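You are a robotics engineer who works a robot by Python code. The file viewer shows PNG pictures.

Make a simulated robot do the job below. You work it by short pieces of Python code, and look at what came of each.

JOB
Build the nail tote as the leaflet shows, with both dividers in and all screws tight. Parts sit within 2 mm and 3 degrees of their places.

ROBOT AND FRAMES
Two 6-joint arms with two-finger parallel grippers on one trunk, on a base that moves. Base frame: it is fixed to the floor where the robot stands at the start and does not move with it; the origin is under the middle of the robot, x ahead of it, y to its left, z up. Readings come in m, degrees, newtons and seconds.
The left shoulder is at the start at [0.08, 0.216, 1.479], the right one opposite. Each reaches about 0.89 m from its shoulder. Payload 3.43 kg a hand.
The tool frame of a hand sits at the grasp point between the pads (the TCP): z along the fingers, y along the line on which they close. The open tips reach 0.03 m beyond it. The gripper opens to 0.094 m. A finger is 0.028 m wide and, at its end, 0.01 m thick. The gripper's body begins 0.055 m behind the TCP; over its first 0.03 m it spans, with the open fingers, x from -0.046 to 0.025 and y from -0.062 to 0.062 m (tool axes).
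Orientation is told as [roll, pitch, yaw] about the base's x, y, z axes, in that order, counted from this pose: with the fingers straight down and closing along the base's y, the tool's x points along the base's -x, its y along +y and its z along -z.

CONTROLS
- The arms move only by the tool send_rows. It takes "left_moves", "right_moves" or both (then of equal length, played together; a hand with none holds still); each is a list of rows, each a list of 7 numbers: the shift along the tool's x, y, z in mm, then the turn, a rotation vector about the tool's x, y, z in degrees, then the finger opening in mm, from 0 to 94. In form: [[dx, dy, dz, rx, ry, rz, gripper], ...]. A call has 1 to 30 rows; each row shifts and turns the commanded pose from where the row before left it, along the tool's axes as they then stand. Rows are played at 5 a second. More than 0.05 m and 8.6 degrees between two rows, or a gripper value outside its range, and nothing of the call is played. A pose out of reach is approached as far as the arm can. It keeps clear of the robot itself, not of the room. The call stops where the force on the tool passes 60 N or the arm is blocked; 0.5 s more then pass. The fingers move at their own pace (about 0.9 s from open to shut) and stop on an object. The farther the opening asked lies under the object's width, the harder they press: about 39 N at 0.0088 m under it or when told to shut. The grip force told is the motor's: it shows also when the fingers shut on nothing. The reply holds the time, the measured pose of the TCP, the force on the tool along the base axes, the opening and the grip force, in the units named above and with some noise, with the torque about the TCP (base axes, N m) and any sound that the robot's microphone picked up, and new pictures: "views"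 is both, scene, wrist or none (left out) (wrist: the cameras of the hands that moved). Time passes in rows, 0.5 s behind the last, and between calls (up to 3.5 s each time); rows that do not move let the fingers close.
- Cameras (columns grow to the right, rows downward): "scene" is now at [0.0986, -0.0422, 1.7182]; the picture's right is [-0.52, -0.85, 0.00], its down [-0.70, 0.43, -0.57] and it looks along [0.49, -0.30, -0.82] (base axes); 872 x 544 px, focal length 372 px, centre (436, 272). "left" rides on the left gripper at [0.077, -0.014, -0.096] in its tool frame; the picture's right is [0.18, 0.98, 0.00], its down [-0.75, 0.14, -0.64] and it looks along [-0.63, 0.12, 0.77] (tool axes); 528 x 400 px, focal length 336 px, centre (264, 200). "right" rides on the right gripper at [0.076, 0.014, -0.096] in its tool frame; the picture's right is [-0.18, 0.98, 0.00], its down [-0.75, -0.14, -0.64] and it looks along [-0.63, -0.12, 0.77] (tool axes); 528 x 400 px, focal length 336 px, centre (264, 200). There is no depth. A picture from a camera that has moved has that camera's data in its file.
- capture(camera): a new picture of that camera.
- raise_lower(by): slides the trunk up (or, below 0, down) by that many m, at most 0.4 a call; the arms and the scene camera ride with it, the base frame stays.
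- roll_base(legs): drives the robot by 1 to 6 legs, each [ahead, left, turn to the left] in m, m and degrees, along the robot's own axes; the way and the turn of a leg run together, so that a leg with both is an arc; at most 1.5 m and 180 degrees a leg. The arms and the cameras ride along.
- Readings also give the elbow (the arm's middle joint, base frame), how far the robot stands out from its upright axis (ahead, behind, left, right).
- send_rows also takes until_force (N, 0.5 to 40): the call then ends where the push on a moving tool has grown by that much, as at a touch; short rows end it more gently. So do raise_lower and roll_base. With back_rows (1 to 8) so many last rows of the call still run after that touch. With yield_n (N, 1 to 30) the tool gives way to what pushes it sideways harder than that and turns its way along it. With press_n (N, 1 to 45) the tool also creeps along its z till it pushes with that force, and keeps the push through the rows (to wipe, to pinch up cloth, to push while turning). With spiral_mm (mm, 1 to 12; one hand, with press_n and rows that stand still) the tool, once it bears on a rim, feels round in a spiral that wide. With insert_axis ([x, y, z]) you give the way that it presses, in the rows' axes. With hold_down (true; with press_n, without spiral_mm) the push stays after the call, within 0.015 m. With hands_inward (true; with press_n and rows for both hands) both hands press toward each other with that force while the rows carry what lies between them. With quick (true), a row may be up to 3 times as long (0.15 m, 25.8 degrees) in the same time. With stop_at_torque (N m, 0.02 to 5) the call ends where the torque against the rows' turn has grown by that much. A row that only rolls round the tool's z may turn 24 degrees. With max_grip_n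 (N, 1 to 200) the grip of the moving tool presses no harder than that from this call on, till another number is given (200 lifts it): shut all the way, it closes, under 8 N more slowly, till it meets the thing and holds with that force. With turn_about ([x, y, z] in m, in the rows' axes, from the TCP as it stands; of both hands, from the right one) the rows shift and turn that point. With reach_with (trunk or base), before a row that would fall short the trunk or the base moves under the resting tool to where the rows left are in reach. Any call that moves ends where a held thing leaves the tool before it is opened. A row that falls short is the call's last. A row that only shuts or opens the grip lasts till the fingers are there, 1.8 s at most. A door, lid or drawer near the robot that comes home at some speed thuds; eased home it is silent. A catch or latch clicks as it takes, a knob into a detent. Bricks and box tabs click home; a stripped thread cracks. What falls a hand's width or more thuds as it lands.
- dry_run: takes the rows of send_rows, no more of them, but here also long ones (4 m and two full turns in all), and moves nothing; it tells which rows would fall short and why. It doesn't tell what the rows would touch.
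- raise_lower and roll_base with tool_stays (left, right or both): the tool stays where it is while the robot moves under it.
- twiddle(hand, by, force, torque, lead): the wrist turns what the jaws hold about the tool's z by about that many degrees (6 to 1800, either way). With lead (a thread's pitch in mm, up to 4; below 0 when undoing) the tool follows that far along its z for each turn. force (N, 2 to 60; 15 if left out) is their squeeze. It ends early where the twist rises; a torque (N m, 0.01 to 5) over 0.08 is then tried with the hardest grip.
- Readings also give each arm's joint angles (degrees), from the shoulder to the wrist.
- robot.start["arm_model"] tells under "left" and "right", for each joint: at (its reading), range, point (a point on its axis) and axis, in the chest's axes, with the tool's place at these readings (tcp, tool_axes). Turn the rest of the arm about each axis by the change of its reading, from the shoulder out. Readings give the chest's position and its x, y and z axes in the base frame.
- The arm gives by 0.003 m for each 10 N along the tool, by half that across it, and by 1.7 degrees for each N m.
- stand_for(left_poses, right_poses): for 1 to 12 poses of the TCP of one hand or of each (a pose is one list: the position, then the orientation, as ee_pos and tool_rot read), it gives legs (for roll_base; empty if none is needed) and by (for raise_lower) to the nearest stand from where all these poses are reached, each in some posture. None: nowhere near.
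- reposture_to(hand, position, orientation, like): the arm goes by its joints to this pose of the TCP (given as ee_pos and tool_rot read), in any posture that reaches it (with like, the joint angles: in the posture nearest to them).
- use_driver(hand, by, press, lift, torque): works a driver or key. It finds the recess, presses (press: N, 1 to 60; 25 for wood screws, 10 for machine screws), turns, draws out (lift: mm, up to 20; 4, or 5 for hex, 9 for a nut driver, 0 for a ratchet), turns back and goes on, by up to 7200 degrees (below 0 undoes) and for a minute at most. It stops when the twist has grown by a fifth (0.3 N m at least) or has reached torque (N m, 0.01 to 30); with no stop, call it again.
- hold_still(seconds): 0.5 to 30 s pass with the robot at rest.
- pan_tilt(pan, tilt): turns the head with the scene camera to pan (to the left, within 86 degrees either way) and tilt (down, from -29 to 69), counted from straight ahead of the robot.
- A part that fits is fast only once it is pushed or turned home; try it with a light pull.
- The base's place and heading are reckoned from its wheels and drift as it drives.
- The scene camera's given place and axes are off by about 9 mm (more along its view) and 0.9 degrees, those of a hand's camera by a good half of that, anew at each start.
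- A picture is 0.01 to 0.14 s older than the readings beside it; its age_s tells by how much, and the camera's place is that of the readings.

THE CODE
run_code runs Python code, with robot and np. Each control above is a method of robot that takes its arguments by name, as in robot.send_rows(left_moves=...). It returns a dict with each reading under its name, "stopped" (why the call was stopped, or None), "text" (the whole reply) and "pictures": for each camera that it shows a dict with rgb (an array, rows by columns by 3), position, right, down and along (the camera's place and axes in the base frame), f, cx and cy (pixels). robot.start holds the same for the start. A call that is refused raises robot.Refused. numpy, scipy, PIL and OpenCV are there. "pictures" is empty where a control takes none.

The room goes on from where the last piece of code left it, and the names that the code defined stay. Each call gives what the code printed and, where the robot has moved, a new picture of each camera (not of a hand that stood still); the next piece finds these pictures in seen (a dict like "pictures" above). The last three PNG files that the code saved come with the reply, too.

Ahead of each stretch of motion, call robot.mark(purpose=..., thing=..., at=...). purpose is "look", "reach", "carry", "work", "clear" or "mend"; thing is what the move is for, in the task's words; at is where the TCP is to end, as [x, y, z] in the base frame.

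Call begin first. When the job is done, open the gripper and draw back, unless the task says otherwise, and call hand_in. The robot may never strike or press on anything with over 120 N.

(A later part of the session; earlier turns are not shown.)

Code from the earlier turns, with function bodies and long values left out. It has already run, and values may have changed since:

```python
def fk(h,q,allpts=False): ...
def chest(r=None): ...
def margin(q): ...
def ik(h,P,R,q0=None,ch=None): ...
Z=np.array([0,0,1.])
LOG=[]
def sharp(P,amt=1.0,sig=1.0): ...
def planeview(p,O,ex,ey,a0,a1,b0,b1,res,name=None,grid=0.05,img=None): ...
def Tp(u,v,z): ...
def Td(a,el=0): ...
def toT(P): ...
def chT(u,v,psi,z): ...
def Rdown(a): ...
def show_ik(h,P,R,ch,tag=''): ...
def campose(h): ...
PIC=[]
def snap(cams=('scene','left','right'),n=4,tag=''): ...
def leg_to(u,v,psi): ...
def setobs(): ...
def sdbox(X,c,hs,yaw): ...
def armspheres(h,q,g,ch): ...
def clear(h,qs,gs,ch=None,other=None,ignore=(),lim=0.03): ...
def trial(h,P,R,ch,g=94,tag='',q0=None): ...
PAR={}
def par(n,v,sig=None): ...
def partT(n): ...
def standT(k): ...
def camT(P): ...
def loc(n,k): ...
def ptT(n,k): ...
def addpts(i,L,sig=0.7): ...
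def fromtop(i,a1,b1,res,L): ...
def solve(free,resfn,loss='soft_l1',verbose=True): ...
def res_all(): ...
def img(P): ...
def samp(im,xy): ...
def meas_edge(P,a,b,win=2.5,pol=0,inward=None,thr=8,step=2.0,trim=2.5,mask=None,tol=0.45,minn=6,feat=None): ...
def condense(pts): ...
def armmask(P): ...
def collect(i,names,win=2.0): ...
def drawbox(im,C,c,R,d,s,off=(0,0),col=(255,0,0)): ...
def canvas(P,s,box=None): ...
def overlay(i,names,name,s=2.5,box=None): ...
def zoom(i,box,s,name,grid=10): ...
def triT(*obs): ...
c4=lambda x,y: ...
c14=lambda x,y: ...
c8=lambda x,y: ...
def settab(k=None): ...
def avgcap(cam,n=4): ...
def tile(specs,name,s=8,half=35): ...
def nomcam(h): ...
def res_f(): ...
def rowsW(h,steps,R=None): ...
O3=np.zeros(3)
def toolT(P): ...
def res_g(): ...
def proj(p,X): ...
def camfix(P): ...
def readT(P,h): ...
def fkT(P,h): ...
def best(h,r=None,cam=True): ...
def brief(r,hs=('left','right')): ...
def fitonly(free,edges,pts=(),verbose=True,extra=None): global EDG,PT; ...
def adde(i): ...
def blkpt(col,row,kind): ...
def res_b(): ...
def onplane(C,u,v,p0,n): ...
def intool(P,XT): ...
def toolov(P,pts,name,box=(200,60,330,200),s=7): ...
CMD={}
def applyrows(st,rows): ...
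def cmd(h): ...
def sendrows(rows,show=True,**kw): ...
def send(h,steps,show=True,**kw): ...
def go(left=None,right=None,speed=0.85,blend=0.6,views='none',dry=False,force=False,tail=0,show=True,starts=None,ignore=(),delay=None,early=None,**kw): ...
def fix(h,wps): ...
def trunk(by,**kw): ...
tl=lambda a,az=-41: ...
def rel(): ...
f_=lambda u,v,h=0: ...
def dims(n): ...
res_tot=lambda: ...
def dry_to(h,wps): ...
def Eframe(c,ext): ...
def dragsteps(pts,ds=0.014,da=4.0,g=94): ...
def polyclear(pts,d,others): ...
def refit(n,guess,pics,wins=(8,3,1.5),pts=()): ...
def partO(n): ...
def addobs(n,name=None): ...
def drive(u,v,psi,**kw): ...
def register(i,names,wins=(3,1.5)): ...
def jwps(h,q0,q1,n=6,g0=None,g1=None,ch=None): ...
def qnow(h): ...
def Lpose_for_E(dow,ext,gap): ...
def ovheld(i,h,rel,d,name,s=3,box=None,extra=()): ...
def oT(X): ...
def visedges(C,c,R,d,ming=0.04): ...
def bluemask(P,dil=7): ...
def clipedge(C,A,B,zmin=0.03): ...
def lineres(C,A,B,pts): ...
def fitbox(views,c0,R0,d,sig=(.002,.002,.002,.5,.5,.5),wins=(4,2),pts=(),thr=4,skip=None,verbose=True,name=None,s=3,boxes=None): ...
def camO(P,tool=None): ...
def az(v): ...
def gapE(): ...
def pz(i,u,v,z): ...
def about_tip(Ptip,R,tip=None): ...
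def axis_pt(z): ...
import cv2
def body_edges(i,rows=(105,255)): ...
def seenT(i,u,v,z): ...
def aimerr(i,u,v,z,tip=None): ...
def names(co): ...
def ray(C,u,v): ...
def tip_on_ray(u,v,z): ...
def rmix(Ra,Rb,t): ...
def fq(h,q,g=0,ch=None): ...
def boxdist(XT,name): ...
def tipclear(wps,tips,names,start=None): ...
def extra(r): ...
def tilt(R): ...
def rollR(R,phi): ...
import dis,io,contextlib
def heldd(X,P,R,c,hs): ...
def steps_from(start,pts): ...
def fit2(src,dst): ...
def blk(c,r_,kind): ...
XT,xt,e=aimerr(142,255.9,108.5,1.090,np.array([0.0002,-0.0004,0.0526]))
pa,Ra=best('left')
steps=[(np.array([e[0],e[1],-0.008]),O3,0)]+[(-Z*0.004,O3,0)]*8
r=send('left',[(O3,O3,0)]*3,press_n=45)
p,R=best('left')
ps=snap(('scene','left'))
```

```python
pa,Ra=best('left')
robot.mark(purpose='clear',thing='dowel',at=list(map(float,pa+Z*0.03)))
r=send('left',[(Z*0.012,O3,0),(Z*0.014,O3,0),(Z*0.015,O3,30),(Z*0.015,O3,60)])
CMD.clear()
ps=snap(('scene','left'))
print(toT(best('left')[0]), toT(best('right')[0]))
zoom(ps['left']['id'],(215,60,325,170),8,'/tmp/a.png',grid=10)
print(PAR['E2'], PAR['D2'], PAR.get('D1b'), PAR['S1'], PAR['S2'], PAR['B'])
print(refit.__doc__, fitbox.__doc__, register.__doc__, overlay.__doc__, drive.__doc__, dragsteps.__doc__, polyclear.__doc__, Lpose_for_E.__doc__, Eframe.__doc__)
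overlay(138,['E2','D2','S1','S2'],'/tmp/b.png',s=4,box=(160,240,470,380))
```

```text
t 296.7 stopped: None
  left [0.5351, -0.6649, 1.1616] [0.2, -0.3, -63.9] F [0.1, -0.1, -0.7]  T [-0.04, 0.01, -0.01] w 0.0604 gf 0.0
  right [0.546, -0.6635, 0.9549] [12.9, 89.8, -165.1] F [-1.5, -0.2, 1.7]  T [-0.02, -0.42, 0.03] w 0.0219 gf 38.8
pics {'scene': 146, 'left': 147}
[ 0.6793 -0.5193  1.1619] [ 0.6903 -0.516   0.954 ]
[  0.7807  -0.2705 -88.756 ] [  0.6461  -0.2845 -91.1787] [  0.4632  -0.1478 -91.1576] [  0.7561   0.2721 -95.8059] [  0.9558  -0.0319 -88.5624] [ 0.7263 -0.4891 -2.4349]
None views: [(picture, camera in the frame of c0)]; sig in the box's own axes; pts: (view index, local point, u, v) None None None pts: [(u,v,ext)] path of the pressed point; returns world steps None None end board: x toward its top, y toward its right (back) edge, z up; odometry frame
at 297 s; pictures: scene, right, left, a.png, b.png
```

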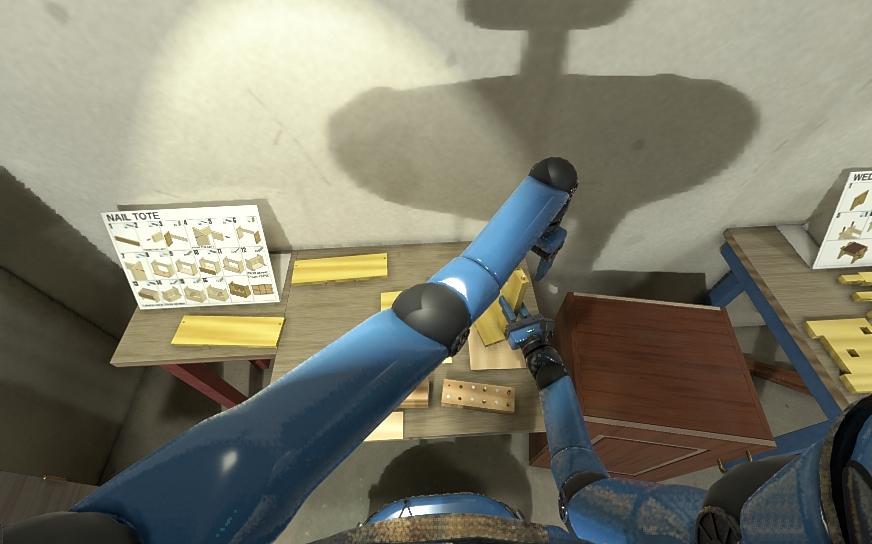

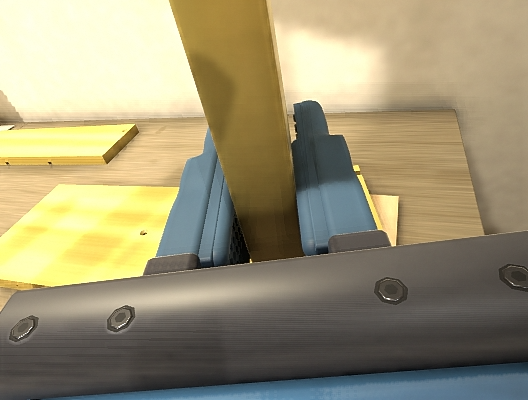

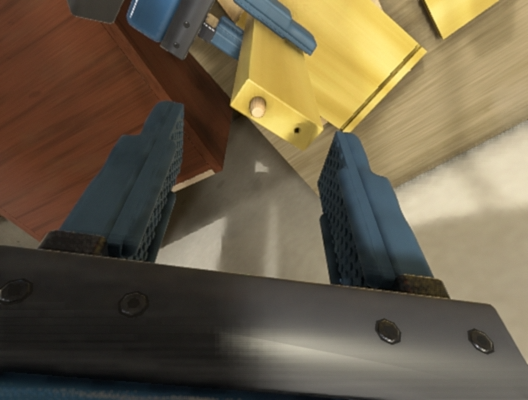

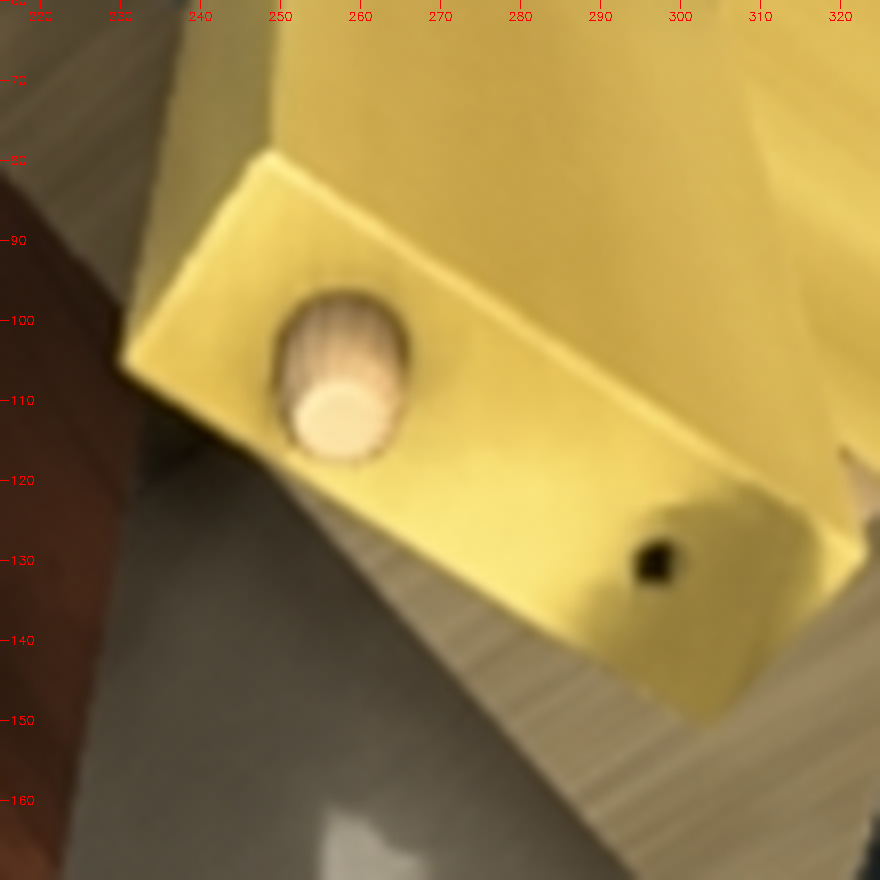

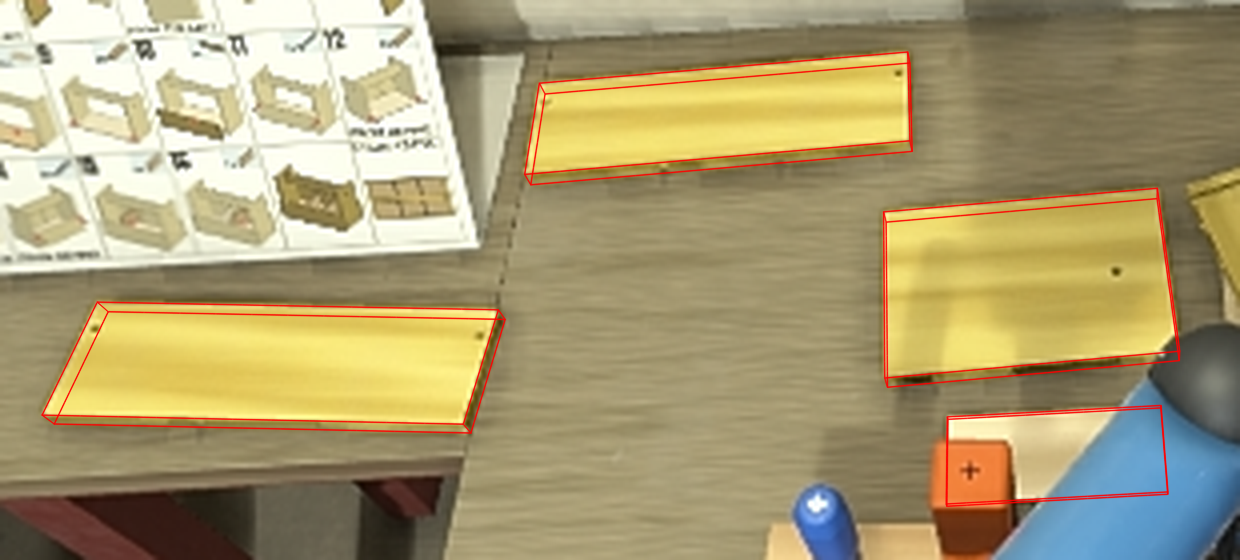

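```python
def rect(u,v,yaw,a,b):
    c,s=np.cos(np.radians(yaw)),np.sin(np.radians(yaw)); return np.array([[u+c*x-s*y,v+s*x+c*y] for x,y in ((a/2,b/2),(a/2,-b/2),(-a/2,-b/2),(-a/2,b/2))])
def pdist(A,B):
    def seg(p,a,b):
        t=np.clip((p-a)@(b-a)/((b-a)@(b-a)),0,1); return np.linalg.norm(p-a-t*(b-a))
    def inside(p,Q): return cv2.pointPolygonTest(Q.astype(np.float32),(float(p[0]),float(p[1])),False)>0
    d=min(min(seg(p,Q[i],Q[(i+1)%len(Q)]) for p in Pp for i in range(len(Q))) for Pp,Q in ((A,B),(B,A)))
    return -d if any(inside(p,B) for p in A) or any(inside(p,A) for p in B) else d
FLAT={'S1':rect(0.7561,0.2721,-95.8,0.3,0.09),'S2':rect(0.9558,-0.0319,-88.56,0.3,0.09),'D2':rect(0.6461,-0.2845,-91.2,0.15,0.064),'D1':rect(0.4632,-0.1478,-91.2,0.15,0.064),'stand':rect(0.54,-0.196,-4.3,0.074,0.19),'End1':rect(0.768,-0.495,16,0.21,0.14),'B':rect(0.7263,-0.489,-2.4,0.28,0.15)}
from scipy.interpolate import PchipInterpolator
def smoothpath(pts,ds=0.014):
    pts=np.array(pts,float); s=np.r_[0,np.cumsum(np.linalg.norm(np.diff(pts[:,:2],axis=0),axis=1))]
    f=PchipInterpolator(s,pts); ss=np.linspace(0,s[-1],400); X=f(ss); l=np.r_[0,np.cumsum(np.linalg.norm(np.diff(X[:,:2],axis=0),axis=1))]
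    n=int(np.ceil(l[-1]/ds)); return f(np.interp(np.linspace(0,l[-1],n+1),l,ss))
dp=smoothpath([(0.7807,-0.2705,91.2),(0.766,-0.16,82),(0.725,-0.055,70),(0.64,0.007,58),(0.494,0.062,44)],0.018)
print(len(dp))
print({n:round(min(pdist(rect(u,v,a,0.21,0.14),Q) for u,v,a in dp),3) for n,Q in FLAT.items()})
cpos=toT(chest()[0]); print(cpos)
for zc in (1.315,1.33):
    ch=chT(0.113,-0.296,-0.2,zc); q=np.array([-18,40,0,30,0,-70,20.]); qs_=[]
    for u,v,a in dp:
        q=ik('left',Tp(u,v,0.845),Rdown(a-90),q,ch)
        if q is None: print('no ik',u,v); break
        qs_.append(q)
    if len(qs_)==len(dp): print(zc,np.round(qs_[0]),np.round(qs_[-1]),min(margin(q) for q in qs_),clear('left',qs_,[94]*len(qs_),ch,lim=0.05))
    trial('right',*best('right'),ch,22,q0=qnow('right'))
```

```text
29
{'S1': np.float64(0.027), 'S2': np.float64(0.061), 'D2': np.float64(-0.006), 'D1': np.float64(0.008), 'stand': np.float64(0.008), 'End1': np.float64(0.025), 'B': np.float64(0.036)}
[ 0.1127 -0.296   1.5039]
1.315 [-18.  51.   0.  34.   0. -85.  19.] [  26.   -1.    0.  116.    0. -114.  -71.] 0.5468291157096559 {'table': (0.014, 'finger', 24), 'blue': (-0.011, 'fore', 7), 'orange': (0.001, 'fore', 1)}
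 [ 11.  -8. 105.  76. -28. 106.] m 42 {'handle': (-0.004, 'fingerb', 0)}
1.33 [-18.  53.   0.  28.   0. -80.  19.] [  26.   -2.    0.  114.    0. -112.  -71.] 3.291370372104069 {'table': (0.014, 'finger', 24), 'orange': (0.012, 'fore', 2), 'blue': (-0.001, 'fore', 7)}
 [ 11.  -8. 102.  81. -28. 100.] m 45 {'handle': (-0.004, 'fingerb', 0)}
at 297 s; pictures: none, as the robot has not moved
```

```python
dp=smoothpath([(0.7807,-0.2705,91.2),(0.778,-0.16,84),(0.74,-0.055,71),(0.648,0.014,58),(0.494,0.064,44)],0.018)
print(len(dp),{n:round(float(min(pdist(rect(u,v,a,0.21,0.14),Q) for u,v,a in dp)),3) for n,Q in FLAT.items()})
def dragpose(u,v,a,zt,t):
    R=tl(t,a-90)@Rdown(a-90); return Tp(u,v,zt)-R[:,2]*0.03,R
for zc,t in ((1.372,10),(1.372,14),(1.385,14),(1.40,17)):
    ch=chT(0.113,-0.296,-0.2,zc); q=np.array([-18,40,0,30,0,-70,20.]); qs_=[]
    for u,v,a in dp:
        q=ik('left',*dragpose(u,v,a,0.816,t),q,ch)
        if q is None: print('no ik',u,v); break
        qs_.append(q)
    if len(qs_)==len(dp): print(zc,t,np.round(qs_[0]),np.round(qs_[-1]),min(margin(q) for q in qs_),clear('left',qs_,[94]*len(qs_),ch,lim=0.06))
```

```text
29 {'S1': 0.016, 'S2': 0.052, 'D2': 0.007, 'D1': 0.011, 'stand': 0.015, 'End1': 0.025, 'B': 0.036}
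1.372 10 [-19.  42.   0.  40.  -4. -73.  21.] [  33.   -5.    0.  109.   10. -102.  -76.] 13.473341060327797 {'table': (0.014, 'finger', 28), 'blue': (0.009, 'fore', 6), 'orange': (0.001, 'fore', 1), 'ext': (0.057, 'finger', 20)}
1.372 14 [-20.  38.   0.  47.  -5. -72.  22.] [  36.   -5.    0.  109.   14. -101.  -78.] 14.367912808988152 {'table': (0.013, 'finger', 0), 'blue': (0.0, 'fore', 6), 'orange': (-0.012, 'fore', 0), 'ext': (0.057, 'finger', 20)}
1.385 14 [-20.  38.   0.  44.  -5. -69.  22.] [ 36.  -6.   0. 106.  14. -98. -79.] 16.63651060359301 {'table': (0.013, 'finger', 0), 'blue': (0.008, 'fore', 6), 'orange': (-0.003, 'fore', 0), 'ext': (0.057, 'finger', 20)}
1.4 17 [-20.  37.   0.  43.  -7. -64.  24.] [ 38.  -6.   0. 103.  17. -95. -82.] 19.74733055841932 {'table': (0.013, 'finger', 28), 'blue': (0.011, 'fore', 6), 'orange': (-0.001, 'fore', 1), 'dblock': (0.056, 'cam', 10), 'ext': (0.057, 'finger', 20)}
at 297 s; pictures: none, as the robot has not moved
```

```python
for ub in (0.235,0.25):
    ch=chT(ub,-0.296,-0.2,1.504); q=np.array([-18,40,0,30,0,-70,20.]); qs_=[]
    for u,v,a in dp:
        q=ik('left',*dragpose(u,v,a,0.815,0),q,ch)
        if q is None: print('no ik',u,v); break
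        qs_.append(q)
    if len(qs_)==len(dp): print(ub,np.round(qs_[0]),np.round(qs_[-1]),min(margin(q) for q in qs_),clear('left',qs_,[94]*len(qs_),ch,lim=0.06))
q=qnow('right')
for ub in np.linspace(0.113,0.25,5):
    q=ik('right',*best('right'),q,chT(ub,-0.296,-0.2,1.504)); print(round(ub,3),np.round(q),margin(q))
print([ (l.get('t'),l.get('stands out')) for l in LOG if isinstance(l,dict) and 'stands out' in l][:3], min(l['stands out'][0] for l in LOG if isinstance(l,dict) and 'stands out' in l))
print(' | '.join(' '.join(l.split()) for l in (lambda b:(dis.dis(drive,file=b),b.getvalue())[1])(io.StringIO()).splitlines() if l.strip()).replace('LOAD_','')[:1500])
```

```text
0.235 [-22.  35.   0.  28.   0. -63.  23.] [ 39. -18.   0.  96.   0. -79. -85.] 26.28480584195846 {'table': (0.014, 'finger', 21), 'ext': (0.057, 'finger', 20)}
0.25 [-23.  29.   0.  38.   0. -67.  24.] [ 42. -19.   0.  98.   0. -78. -87.] 34.72614018287899 {'table': (0.014, 'finger', 20), 'ext': (0.057, 'finger', 20)}
0.113 [ 11.   2.   0.  59. 134. -39.  39.] 30.338089330108517
0.147 [ 12.  -4.   0.  65. 131. -40.  41.] 32.643713302472776
0.182 [ 14.  -9.   0.  70. 129. -41.  43.] 34.656133675961854
0.216 [ 17. -14.   0.  74. 127. -43.  44.] 36.66504588024665
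0.25 [ 20. -18.   0.  78. 125. -46.  45.] 39.04170074044711
[(2.5, [0.802, 0.332, 0.304, 0.766]), (5.5, [0.646, 0.332, 0.455, 0.486]), (8.1, [0.645, 0.397, 0.458, 0.483])] 0.596
2 RESUME 0 | 3 GLOBAL 1 (leg_to + NULL) | FAST_FAST 1 (u, v) | FAST 2 (psi) | CALL 3 | STORE_FAST 4 (lg) | GLOBAL 2 (STAND) | CONST 1 (0) | BINARY_SUBSCR | STORE_FAST 5 (k) | 4 GLOBAL 5 (upd + NULL) | GLOBAL 6 (robot) | ATTR 8 (roll_base) | PUSH_NULL | CONST 11 (()) | CONST 2 ('legs') | FAST 4 (lg) | BUILD_LIST 1 | BUILD_MAP 1 | FAST 3 (kw) | DICT_MERGE 1 | CALL_FUNCTION_EX 1 | CALL 1 | STORE_FAST 6 (r) | GLOBAL 10 (CMD) | ATTR 13 (clear + NULL|self) | CALL 0 | POP_TOP | 5 FAST 5 (k) | CONST 3 (1) | BINARY_OP 0 (+) | GLOBAL 2 (STAND) | CONST 1 (0) | STORE_SUBSCR | GLOBAL 15 (par + NULL) | CONST 4 ('st%d') | FAST 5 (k) | CONST 3 (1) | BINARY_OP 0 (+) | BINARY_OP 6 (%) | GLOBAL 16 (PAR) | CONST 4 ('st%d') | FAST 5 (k) | BINARY_OP 6 (%) | BINARY_SUBSCR | BUILD_LIST 0 | CONST 5 ((0.008, 0.008, 0.7)) | LIST_EXTEND 1 | CALL 3 | POP_TOP | GLOBAL 19 (settab + NULL) | CALL 0 | POP_TOP | 6 GLOBAL 21 (print + NULL) | CONST 6 ('base') | GLOBAL 23 (toT + NULL) | FAST 6 (r) | CONST 7 ('chest position') | BINARY_SUBSCR | CALL 1 | FAST 6 (r) | CONST 8 ('robot x, y, heading') | BINARY_SUBSCR | CONST 9 (2) | BINARY_SUBSCR | GLOBAL 24 (TAB) | CONST 10 ('th') | BINARY_SUBSCR | BINARY_OP 10 (-) | CALL 3 | POP_TOP | FAST 6 (r) | RETURN_VALUE
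at 297 s; pictures: none, as the robot has not moved
```

```python
robot.mark(purpose='reach',thing='second end board',at=list(map(float,Tp(0.7807,-0.2705,0.845))))
pc,Rc=cmd('left')
go(left=[(Tp(0.715,-0.45,1.16),Rdown(-35),80),(Tp(0.755,-0.33,1.10),Rdown(-12),94),(Tp(0.765,-0.275,1.02),Rdown(1.2),94)],speed=0.85)
r=drive(0.243,-0.296,-0.2,tool_stays='both')
ps=snap(('scene','left','right'))
register(ps['scene']['id'],['S1','S2','B'])
print(toT(best('left')[0]),toT(best('right')[0]),toT(chest()[0]))
overlay(ps['scene']['id'],['E2','D2','S1','S2','B'],'/tmp/b.png',s=3,box=(130,260,600,480))
```

```text
left rows 9 min margin 12.5 max step 5.6 end [-19.  47.   0.  39.   0. -86.  20.]
t 298.9 stopped: None
  left [0.6775, -0.4484, 1.0202] [0.0, 0.1, -12.4] F [0.1, -0.3, 0.6]  T [0.0, -0.03, -0.02] w 0.0933 gf 0.1
  right [0.5462, -0.6635, 0.9549] [8.6, 89.8, -169.3] F [0.0, 0.4, 5.2]  T [0.01, 0.22, -0.05] w 0.0219 gf 39.0
   left T [ 0.7659 -0.2751  1.0202] err mm [ 0.8 -0.3  0.2] deg 0.19
t 302.2 stopped: None
  left [0.6786, -0.4476, 1.0189] [0.0, 0.1, -12.5] F [0.3, -0.7, -1.2]  T [0.04, 0.01, -0.01] w 0.0933 gf 0.1
  right [0.5498, -0.6645, 0.9544] [6.1, 89.7, -171.6] F [-0.2, 1.3, 6.1]  T [0.02, 0.23, -0.05] w 0.0219 gf 39.0
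base [ 0.2445 -0.2966  1.5037] -0.2830144390115521
pics {'scene': 148, 'left': 149, 'right': 150}
rms 0.32
st6 [-0.0002 -0.0012  0.2658] +- [0.0002 0.0006 0.0367]
[ 0.7657 -0.2735  1.0193] [ 0.6926 -0.515   0.9541] [ 0.2435 -0.2961  1.5037]
at 302 s; pictures: scene, right, left, b.png
```

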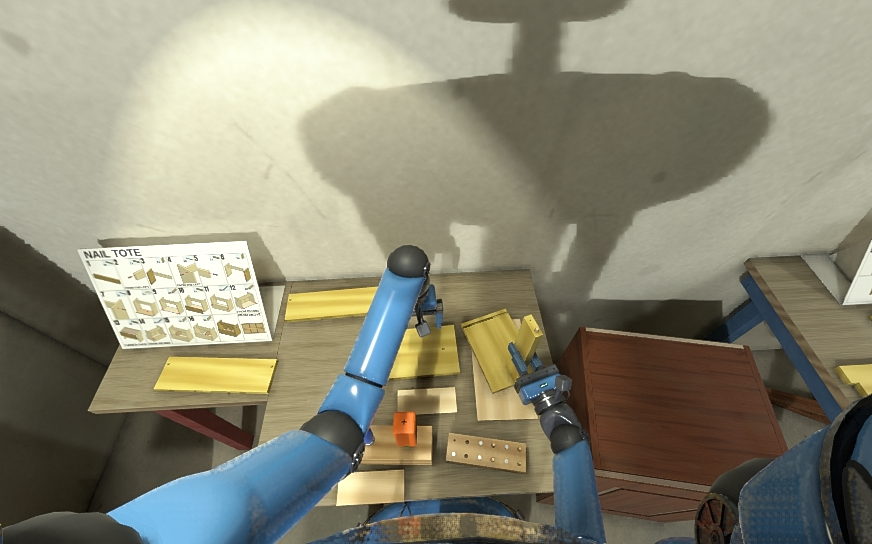

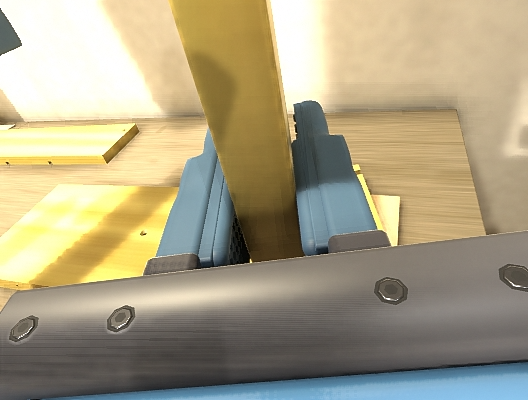

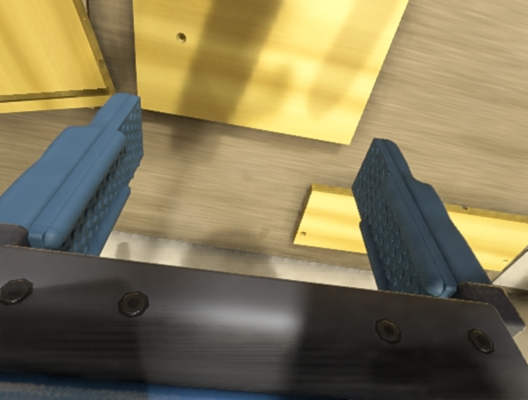

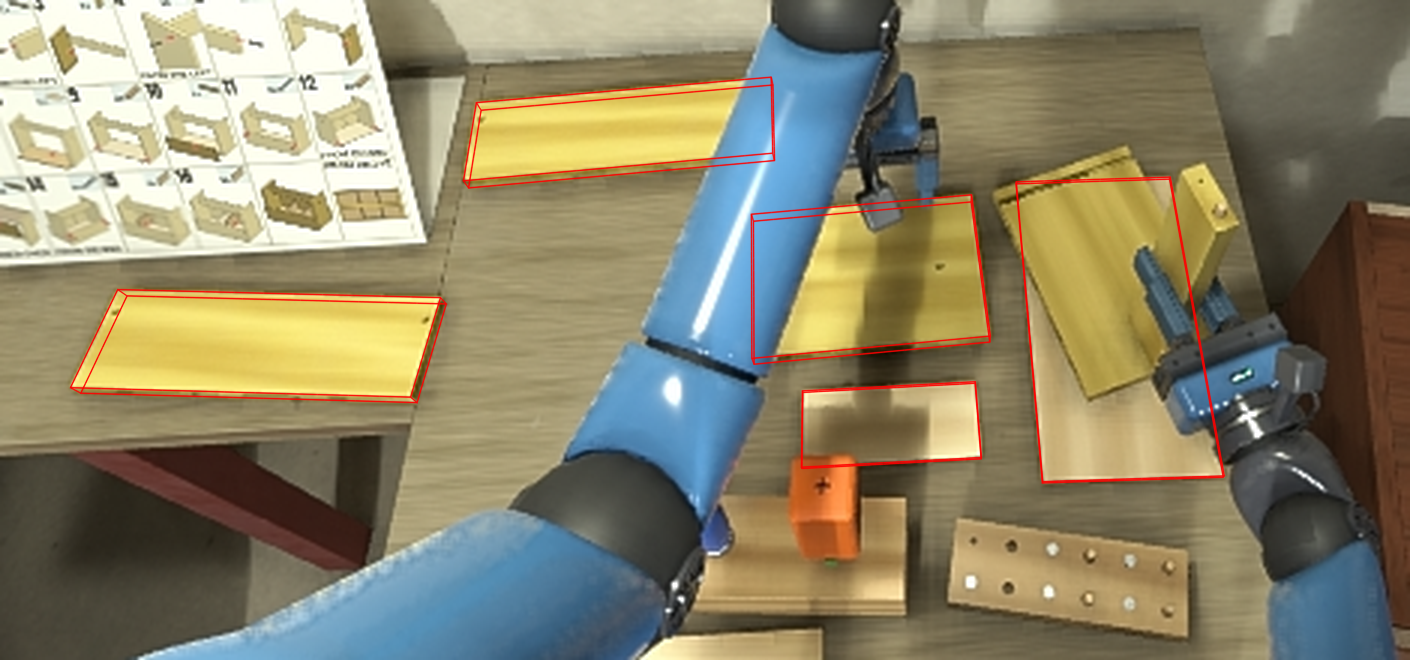

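```python
go(left=[(Tp(0.778,-0.271,0.90),Rdown(1.2),94),(Tp(0.7807,-0.2705,0.850),Rdown(1.2),94)],speed=0.85)
def dragW(dp,g=94):
    return [(Tp(b[0],b[1],0)-Tp(a[0],a[1],0),np.array([0,0,b[2]-a[2]]),g) for a,b in zip(dp[:-1],dp[1:])]
st=dragW(dp)
robot.mark(purpose='carry',thing='second end board',at=list(map(float,Tp(dp[-1][0],dp[-1][1],0.845))))
r=send('left',[(O3,O3,94)]*4+st[:14],press_n=20)
ps=snap(('scene','left'))
print(toT(best('left')[0]),az(-best('left')[1][:,0]),dp[14])
```

```text
left rows 6 min margin 13.6 max step 12.0 end [-22.  30.   0.  37.  -0. -68.  24.]
  near: {'table': (0.02, 'finger', 5)}
t 303.7 stopped: None
  left [0.6948, -0.4503, 0.8509] [0.0, 0.1, -12.5] F [0.1, 0.0, 0.3]  T [0.04, 0.0, -0.05] w 0.0933 gf 0.0
  right [0.5497, -0.6643, 0.9544] [8.7, 89.6, -169.2] F [1.6, -0.4, 3.0]  T [-0.01, 0.15, 0.07] w 0.0219 gf 38.9
   left T [ 0.7822 -0.2723  0.8508] err mm [ 1.  -2.1  0.8] deg 0.15
t 305.5 stopped: stopped in row 7 (left hand): the force on the tool passed its limit at 89 N (the readings are from after the stop); the commanded pose is now the measured one
  left [0.7012, -0.4305, 0.844] [0.0, 0.0, -13.5] F [-0.3, -0.1, 0.3]  T [0.03, 0.05, 0.0] w 0.0932 gf 0.1
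  right [0.5499, -0.6648, 0.9545] [3.6, 89.9, -174.3] F [-1.7, -0.5, 3.0]  T [0.0, 0.56, 0.01] w 0.0219 gf 38.8
  > stops so far: 1, the hardest at 89 N
  > stopped in row 7 (left hand): the force on the tool passed its limit at 89 N (the readings are from after the stop); the commanded pose is now the measured one
pics {'scene': 151, 'left': 152}
[ 0.7841 -0.2514  0.8448] 0.3164134124505509 [ 0.722  -0.034  67.5447]
at 306 s; hardest force stop 89 N; pictures: scene, left
```

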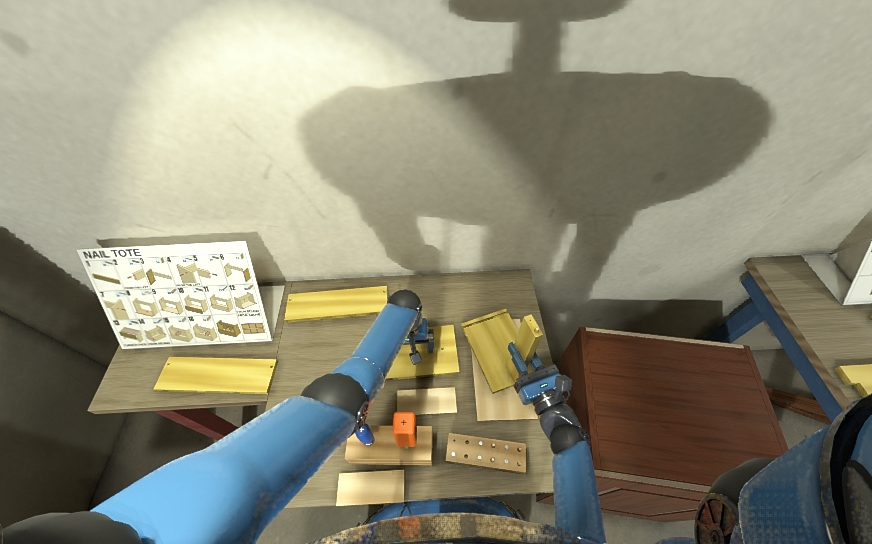

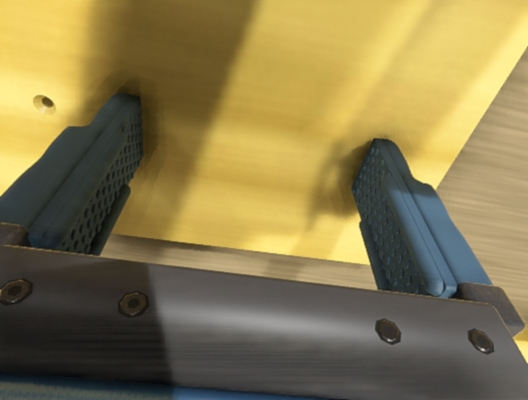

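```python
print(r['text'])
print(refit('E2b',PAR['E2']+np.array([0,0.01,0]),[151,152]))
overlay(151,['E2b','D2','S2'],'/tmp/b.png',s=5,box=(330,270,500,440))
# earlier drags, for comparison
for l in LOG:
    if isinstance(l,dict) and 'left_ee_pos' in l and abs(l['left_force'][2])>5 and l['t']<125:
        print(l['t'],l['left_ee_pos'],l['left_force'],l.get('left_mean force'),l['left_joint angles'],l['chest position'][2],l.get('stopped'))
```

```text
t: 305.5
left_ee_pos: [0.7012, -0.4305, 0.844]
left_tool_rot: [0.0, 0.0, -13.5]
left_force: [-0.3, -0.1, 0.3]
left_wrist_torque: [0.03, 0.05, 0.0]
left_grip_width: 0.0932
left_grip_force: 0.1
left_joint angles: [-20.2, 29.9, 0.0, 37.1, 0.0, -67.1, 20.7]
left_elbow: [0.4715, -0.2732, 1.2087]
right_ee_pos: [0.5499, -0.6648, 0.9545]
right_tool_rot: [3.6, 89.9, -174.3]
right_force: [-1.7, -0.5, 3.0]
right_wrist_torque: [0.0, 0.56, 0.01]
right_grip_width: 0.0219
right_grip_force: 38.8
right_joint angles: [19.0, -17.4, 0.0, 77.0, 125.6, -45.1, 44.5]
right_elbow: [0.1318, -0.533, 1.1455]
left joints allow a turn about the tool's z of: [190.0, -150.0]
trunk travel left (down, up): [-0.836, 0.004]
robot x, y, heading: [0.1652, -0.344, -14.1]
stands out: [0.591, 0.396, 0.354, 0.367]
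chest position: [0.1669, -0.3453, 1.5047]
chest axes: [[0.9703, -0.2419, -0.0005], [0.2419, 0.9703, 0.0002], [0.0004, -0.0003, 1.0]]
head pan, tilt: [-4.0, 54.0]
stops so far: 1, the hardest at 89 N
stopped in row 7 (left hand): the force on the tool passed its limit at 89 N (the readings are from after the stop); the commanded pose is now the measured one
rms 1.02
E2b [  0.7804  -0.2605 -88.8849] +- [0.001  0.05   0.1541]
None
74.7 [0.5351, -0.6645, 1.1194] [0.2, -1.0, 7.4] [-1.6, 1.01, 7.68] [-41.4, 60.1, 0.0, 41.0, 0.2, -100.9, 31.9] 1.4487 None
76.1 [0.5361, -0.6674, 1.1181] [-2.0, 1.5, 16.3] [-1.64, 1.0, 14.35] [-41.4, 60.9, 0.0, 38.8, 0.3, -99.7, 31.8] 1.4488 None
77.7 [0.5363, -0.6665, 1.1059] [-1.9, 3.2, 25.4] [-1.07, 2.09, 21.91] [-41.4, 61.0, 0.0, 36.4, -0.1, -97.4, 31.8] 1.4488 None
78.4 [0.5369, -0.665, 1.1067] [-1.5, -0.5, 8.8] None [-41.4, 60.4, 0.0, 37.8, 0.0, -98.2, 31.8] 1.4489 None
83.3 [0.5361, -0.6672, 1.1187] [-1.7, 4.2, 33.6] [-1.9, 3.01, 25.79] [-41.4, 61.3, 0.0, 38.1, 0.2, -99.1, 31.8] 1.4495 None
85.2 [0.537, -0.6656, 1.1149] [-3.5, 4.5, 43.5] [-2.02, 4.2, 42.68] [-41.3, 60.6, 0.0, 38.6, 0.2, -98.6, 31.8] 1.4485 None
86.5 [0.5369, -0.6651, 1.1144] [-2.4, 3.6, 44.1] [-2.14, 3.6, 44.7] [-41.3, 60.4, 0.0, 39.0, 0.2, -98.7, 31.8] 1.4485 None
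87.4 [0.5352, -0.6643, 1.1138] [-1.1, 3.6, 50.0] [-2.12, 4.04, 50.36] [-41.3, 60.0, 0.0, 39.6, 0.2, -98.7, 31.8] 1.4485 None
96.4 [0.4567, -0.1012, 0.8355] [2.3, -1.9, 6.8] None [19.4, -10.5, 0.0, 99.0, 0.1, -88.2, -19.8] 1.4481 None
98.6 [0.4143, -0.2539, 0.8344] [0.5, 1.9, 8.5] None [-13.5, -12.1, 0.0, 100.5, -0.1, -88.3, 13.0] 1.4481 None
108.1 [0.6289, -0.1581, 0.8457] [3.5, -4.8, 17.4] None [10.5, 17.0, 0.0, 82.0, 0.2, -98.9, -47.5] 1.3715 None
111.3 [0.5282, -0.0605, 0.8451] [6.1, -3.0, 24.1] None [24.9, 1.8, 0.0, 101.7, 0.2, -103.6, -89.1] 1.3714 None
112.6 [0.4886, -0.0473, 0.8455] [6.8, -2.6, 17.8] None [28.3, -3.9, 0.0, 108.1, 0.1, -104.2, -96.4] 1.3714 None
at 306 s; pictures: b.png
```

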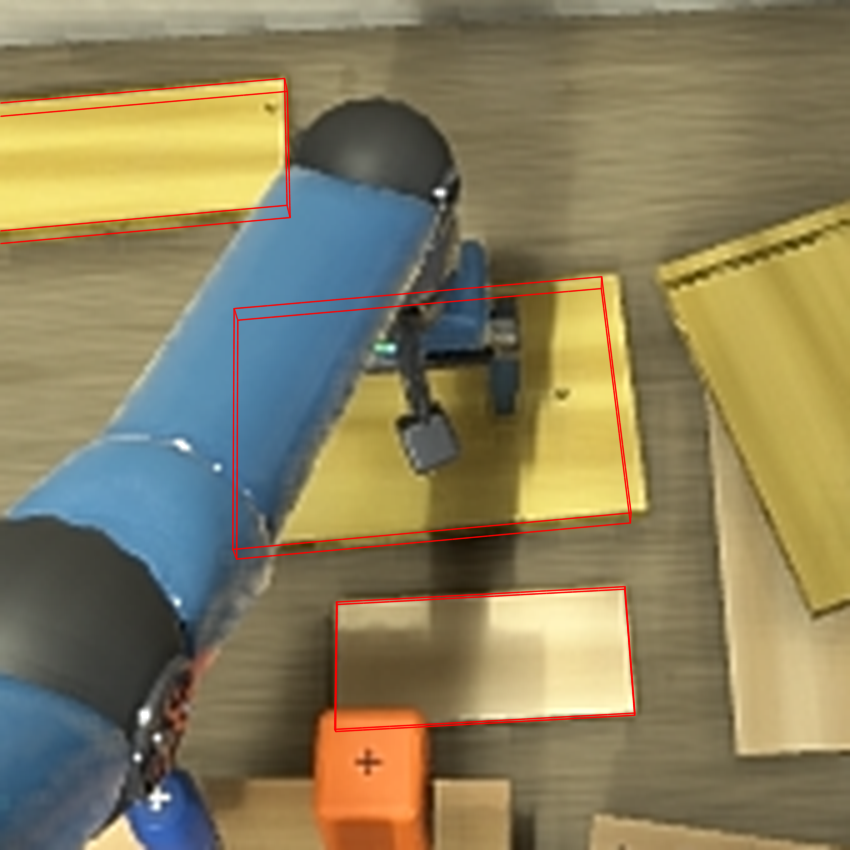

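```python
def Kzz(h,q):
    # relative vertical stiffness from the arm's Jacobian (equal joint springs)
    J=[]; p0=fk(h,q)[0]
    for j in (0,1,3,4,5):
        q2=np.array(q,float); q2[j]+=0.01; J.append((fk(h,q2)[0]-p0)/np.radians(0.01))
    J=np.array(J).T; C=J@J.T; return np.linalg.inv(C)[2,2],1/C[2,2]
for nm,q in dict(now=qnow('left'),handle=[-42,60,0,39,0,-98,0],E1a=[10.5,17,0,82,0,-99,0],E1b=[25,2,0,102,0,-104,0]).items(): print(nm,np.round(Kzz('left',np.array(q,float)),1))
for zc in (1.46,1.44,1.42,1.40,1.372):
    ch=chT(0.2435,-0.296,-0.2,zc); q=np.array([-18,40,0,30,0,-70,20.]); qs_=[]
    for u,v,a in dp:
        q=ik('left',*dragpose(u,v,a,0.815,0),q,ch); qs_.append(q)
    print(zc,np.round(qs_[0]),np.round(qs_[-1]),np.round(Kzz('left',qs_[0]),1),round(min(margin(q) for q in qs_)),clear('left',qs_,[94]*len(qs_),ch,lim=0.08))
    trial('right',*best('right'),ch,22,q0=qnow('right'))
```

```text
now [45.3  3.1]
handle [8.8 1.9]
E1a [18.2  3.2]
E1b [16.3  4.3]
1.46 [-22.  26.   0.  53.   0. -78.  24.] [ 41. -20.   0. 107.   0. -86. -86.] [33.3  3. ] 27 {'table': (0.014, 'finger', 19), 'blue': (0.038, 'fore', 7), 'orange': (0.032, 'fore', 0), 'ext': (0.057, 'finger', 20), 'dblock': (0.066, 'fingerb', 19)}
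 [ 19. -21.  89. 118. -41.  55.] m 45 {'handle': (-0.005, 'fingerb', 0)}
1.44 [-22.  25.   0.  58.   0. -83.  24.] [ 41. -21.   0. 111.   0. -90. -86.] [28.9  2.9] 23 {'table': (0.014, 'finger', 19), 'blue': (0.023, 'fore', 6), 'orange': (0.018, 'fore', 0), 'ext': (0.057, 'finger', 20), 'dblock': (0.066, 'fingerb', 19)}
 [ 19. -23.  94. 115. -39.  59.] m 43 {'handle': (-0.005, 'fingerb', 0)}
1.42 [-22.  24.   0.  63.   0. -87.  24.] [ 41. -21.   0. 114.   0. -93. -86.] [25.4  2.9] 19 {'table': (0.014, 'finger', 19), 'blue': (0.008, 'fore', 5), 'orange': (0.006, 'fore', 0), 'ext': (0.057, 'finger', 20), 'dblock': (0.067, 'fingerb', 19)}
 [ 19. -24.  99. 111. -38.  65.] m 42 {'handle': (-0.005, 'fingerb', 0)}
1.4 [-22.  23.   0.  68.   0. -91.  24.] [ 41. -21.   0. 118.   0. -97. -86.] [22.5  2.9] 16 {'table': (0.014, 'finger', 19), 'blue': (-0.005, 'fore', 5), 'orange': (-0.003, 'fore', 0), 'ext': (0.057, 'finger', 20), 'dblock': (0.067, 'fingerb', 19)}
 [ 19. -25. 103. 106. -37.  70.] m 41 {'handle': (-0.005, 'fingerb', 0)}
1.372 [-22.  23.   0.  73.   0. -96.  24.] [  41.  -21.    0.  123.    0. -102.  -86.] [19.2  2.9] 11 {'table': (0.014, 'finger', 19), 'blue': (-0.022, 'fore', 5), 'orange': (-0.008, 'fore', 0), 'ext': (0.057, 'finger', 20), 'dblock': (0.067, 'fingerb', 19)}
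 [ 19. -26. 109. 100. -36.  78.] m 38 {'handle': (-0.005, 'fingerb', 0)}
at 306 s; pictures: none, as the robot has not moved
```

```python
robot.mark(purpose='mend',thing='second end board',at=list(map(float,Tp(dp[-1][0],dp[-1][1],0.845))))
CMD.clear()
depth=0
r=send('left',[(-Z*0.001,O3,94)]*3+[(O3,O3,94)]*2); depth+=3
F=r['left_mean force'][2]
if F<16:
    more=min(5,int(round((20-F)/max(F/3,3.0))))
    r=send('left',[(-Z*0.001,O3,94)]*more+[(O3,O3,94)]*2); depth+=more
print(depth,toT(best('left')[0]))
```

```text
t 306.6 stopped: None
  left [0.7012, -0.4308, 0.8438] [0.0, -0.1, -13.5] F [-3.5, 3.1, 8.4] [-2.25, 2.33, 8.46] T [0.05, 0.05, -0.01] w 0.0933 gf 0.1
  right [0.5476, -0.6654, 0.9552] [4.1, 89.9, -173.9] F [0.6, 0.0, -0.1] [0.17, -0.32, -0.23] T [0.0, 0.12, 0.0] w 0.0218 gf 39.0
  > stops so far: 1, the hardest at 89 N
t 307.9 stopped: None
  left [0.7014, -0.431, 0.8438] [0.0, -0.1, -13.5] F [-5.4, 6.2, 20.6] [-5.0, 5.18, 20.47] T [0.03, 0.14, 0.01] w 0.0932 gf 0.1
  right [0.5471, -0.6652, 0.9544] [15.2, 89.7, -162.7] F [-0.6, 0.1, -0.2] [-0.32, -0.06, 0.03] T [0.02, 0.07, -0.03] w 0.0218 gf 38.9
  > stops so far: 1, the hardest at 89 N
7 [ 0.7839 -0.2517  0.8443]
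at 308 s; pictures: scene, right
```

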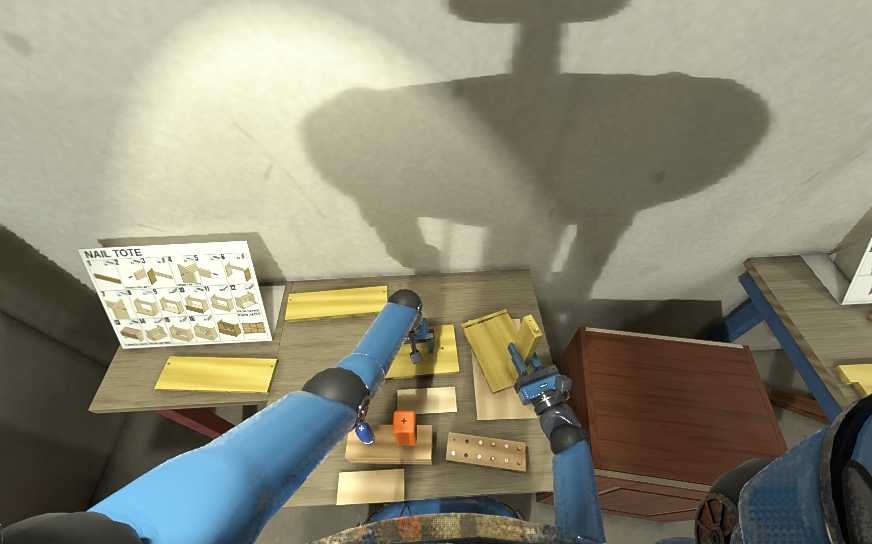

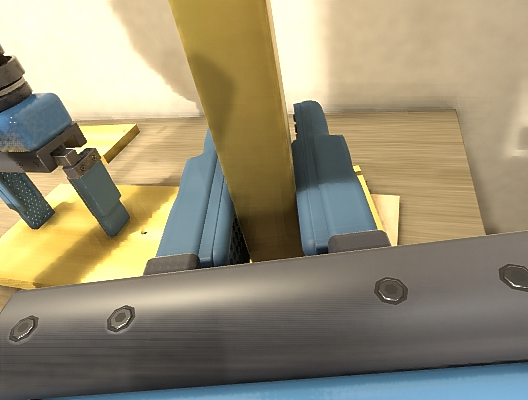

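```python
print('blue',proj(camT(PIC[151]),np.array([0.543,-0.155,0.996])))
pm,Rm=best('left'); c0=toT(pm)[:2]; a0=az(-Rm[:,0])
E2c=np.array([0.7807,-0.2705]); off=c0-E2c
def rot2(a): a=np.radians(a); return np.array([[np.cos(a),-np.sin(a)],[np.sin(a),np.cos(a)]])
dpc=smoothpath([(0.7807,-0.2705,91.2),(0.778,-0.16,84),(0.74,-0.055,71),(0.648,0.014,58),(0.494,0.064,44)],0.013)
dpt=np.array([np.r_[c[:2]+rot2(c[2]-91.2)@off,c[2]] for c in dpc]); st=dragW(dpt); print(len(st))
robot.mark(purpose='carry',thing='second end board',at=list(map(float,Tp(dpt[-1][0],dpt[-1][1],0.845))))
s0=[(st[0][0]*0.3,st[0][1]*0.3,94),(st[0][0]*0.7,st[0][1]*0.7,94)]
r=send('left',s0+st[1:8])
ps=snap(('scene','left'))
print(toT(best('left')[0]),az(-best('left')[1][:,0]),dpt[8])
```

```text
blue [360.3381 429.232 ]
39
t 310.1 stopped: None
  left [0.7267, -0.3359, 0.844] [0.0, -0.4, -19.8] F [-1.9, -5.1, 16.5]  T [0.14, 0.17, 0.09] w 0.0932 gf 0.0
  right [0.5482, -0.6674, 0.9543] [-9.0, 89.9, 173.1] F [0.7, 0.5, 0.5]  T [0.0, -0.09, 0.01] w 0.0218 gf 38.9
  > stops so far: 1, the hardest at 89 N
pics {'scene': 153, 'left': 154}
[ 0.7861 -0.1533  0.8451] -5.94804403100064 [ 0.7837 -0.1492 84.64  ]
at 310 s; pictures: scene, right, left
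```

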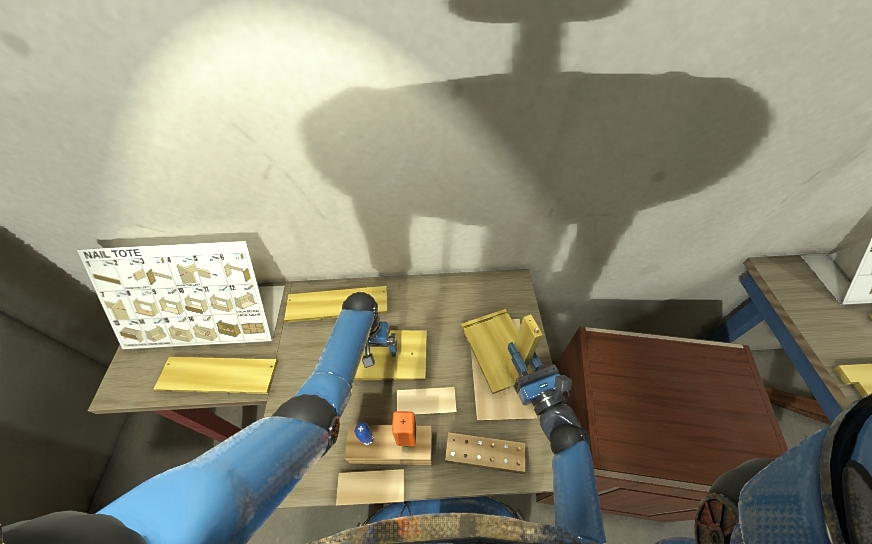

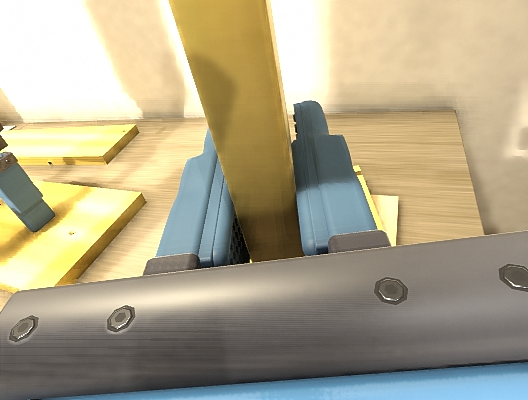

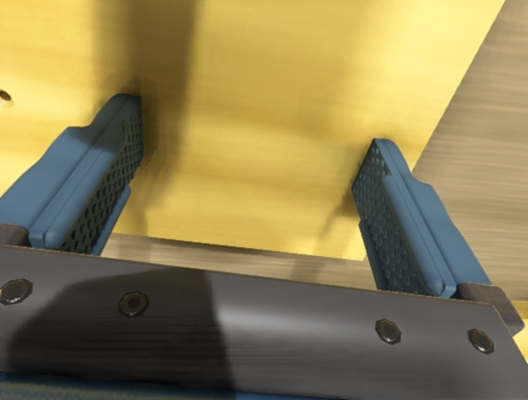

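```python
def fitE(name,guess,ids,wins=(14,8,3,1.5)):
    refit(name,np.array(guess,float),ids,wins); return PAR[name]
fitE('E2b',[0.7805,-0.188,-94.5],[153,154])
overlay(153,['E2b'],'/tmp/b.png',s=5,box=(300,290,470,420))
overlay(154,['E2b'],'/tmp/a.png',s=1.5)
```

```text
rms 0.66
E2b [  0.7804  -0.1866 -94.6044] +- [0.0001 0.0001 0.1092]
at 310 s; pictures: b.png, a.png
```

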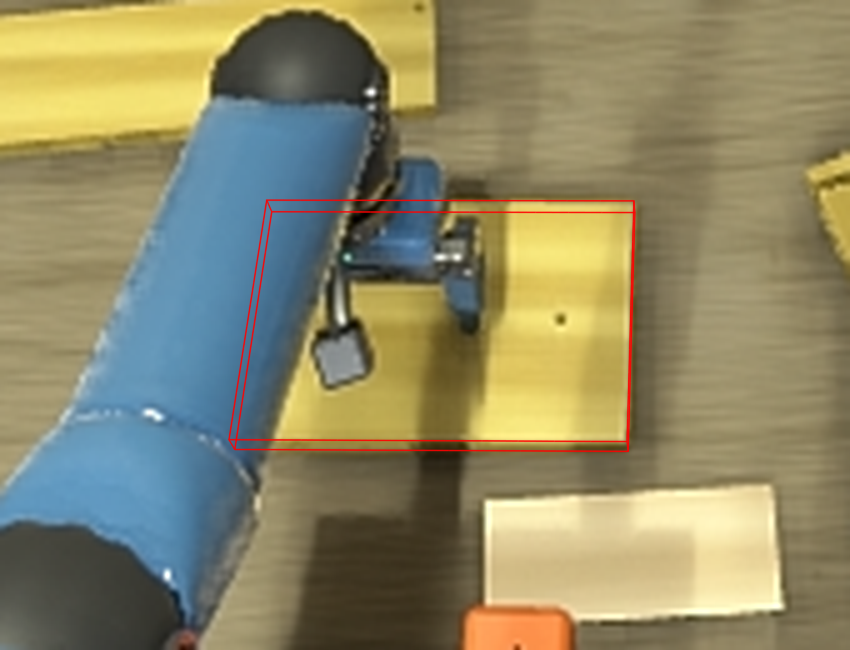

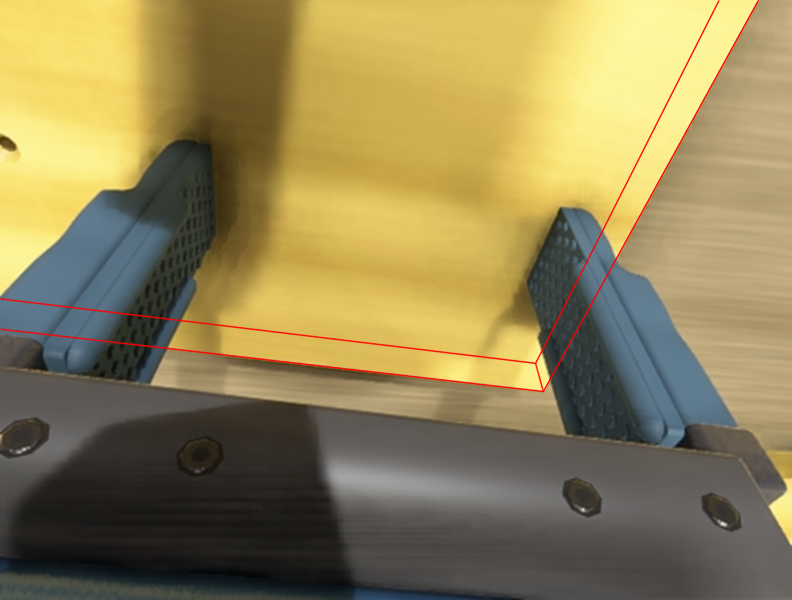

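```python
def dragto(name,pts,dz=0,g=76,ds=0.013,h='left',**kw):
    c=PAR[name]; pm,Rm=best(h); off=toT(pm)[:2]-c[:2]; a0=c[2]+180
    dpc=smoothpath([(c[0],c[1],a0)]+list(pts),ds)
    dpt=np.array([np.r_[q_[:2]+rot2(q_[2]-a0)@off,q_[2]] for q_ in dpc]); st=dragW(dpt,g)
    s0=[(st[0][0]*0.3-Z*dz*0.6,st[0][1]*0.3,g),(st[0][0]*0.7-Z*dz*0.4,st[0][1]*0.7,g)]
    r=send(h,s0+st[1:],**kw); return dpc[-1]
end=dragto('E2b',[(0.768,-0.115,78),(0.74,-0.055,71),(0.69,-0.012,64)],dz=0.003)
ps=snap(('scene','left')); ids=[ps['scene']['id'],ps['left']['id']]
fitE('E2b',[end[0]+0.005,end[1]-0.005,end[2]-180],ids)
print(toT(best('left')[0]),az(-best('left')[1][:,0]))
overlay(ids[0],['E2b'],'/tmp/b.png',s=4,box=(230,290,470,470))
```

```text
t 314.0 stopped: None
  left [0.696, -0.1519, 0.8456] [0.0, -0.6, -41.3] F [6.2, -5.7, 20.8]  T [-0.12, 0.16, 0.14] w 0.0755 gf 0.1
  right [0.5483, -0.6679, 0.9544] [-156.3, 89.9, 25.7] F [0.3, 0.3, 0.5]  T [-0.03, -0.23, -0.13] w 0.0218 gf 38.7
  > stops so far: 1, the hardest at 89 N
pics {'scene': 155, 'left': 156}
rms 0.65
E2b [   0.6887   -0.0192 -115.1791] +- [0.0001 0.0001 0.1016]
[0.7113 0.018  0.845 ] -27.476463761945354
at 314 s; pictures: scene, right, left, b.png
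```

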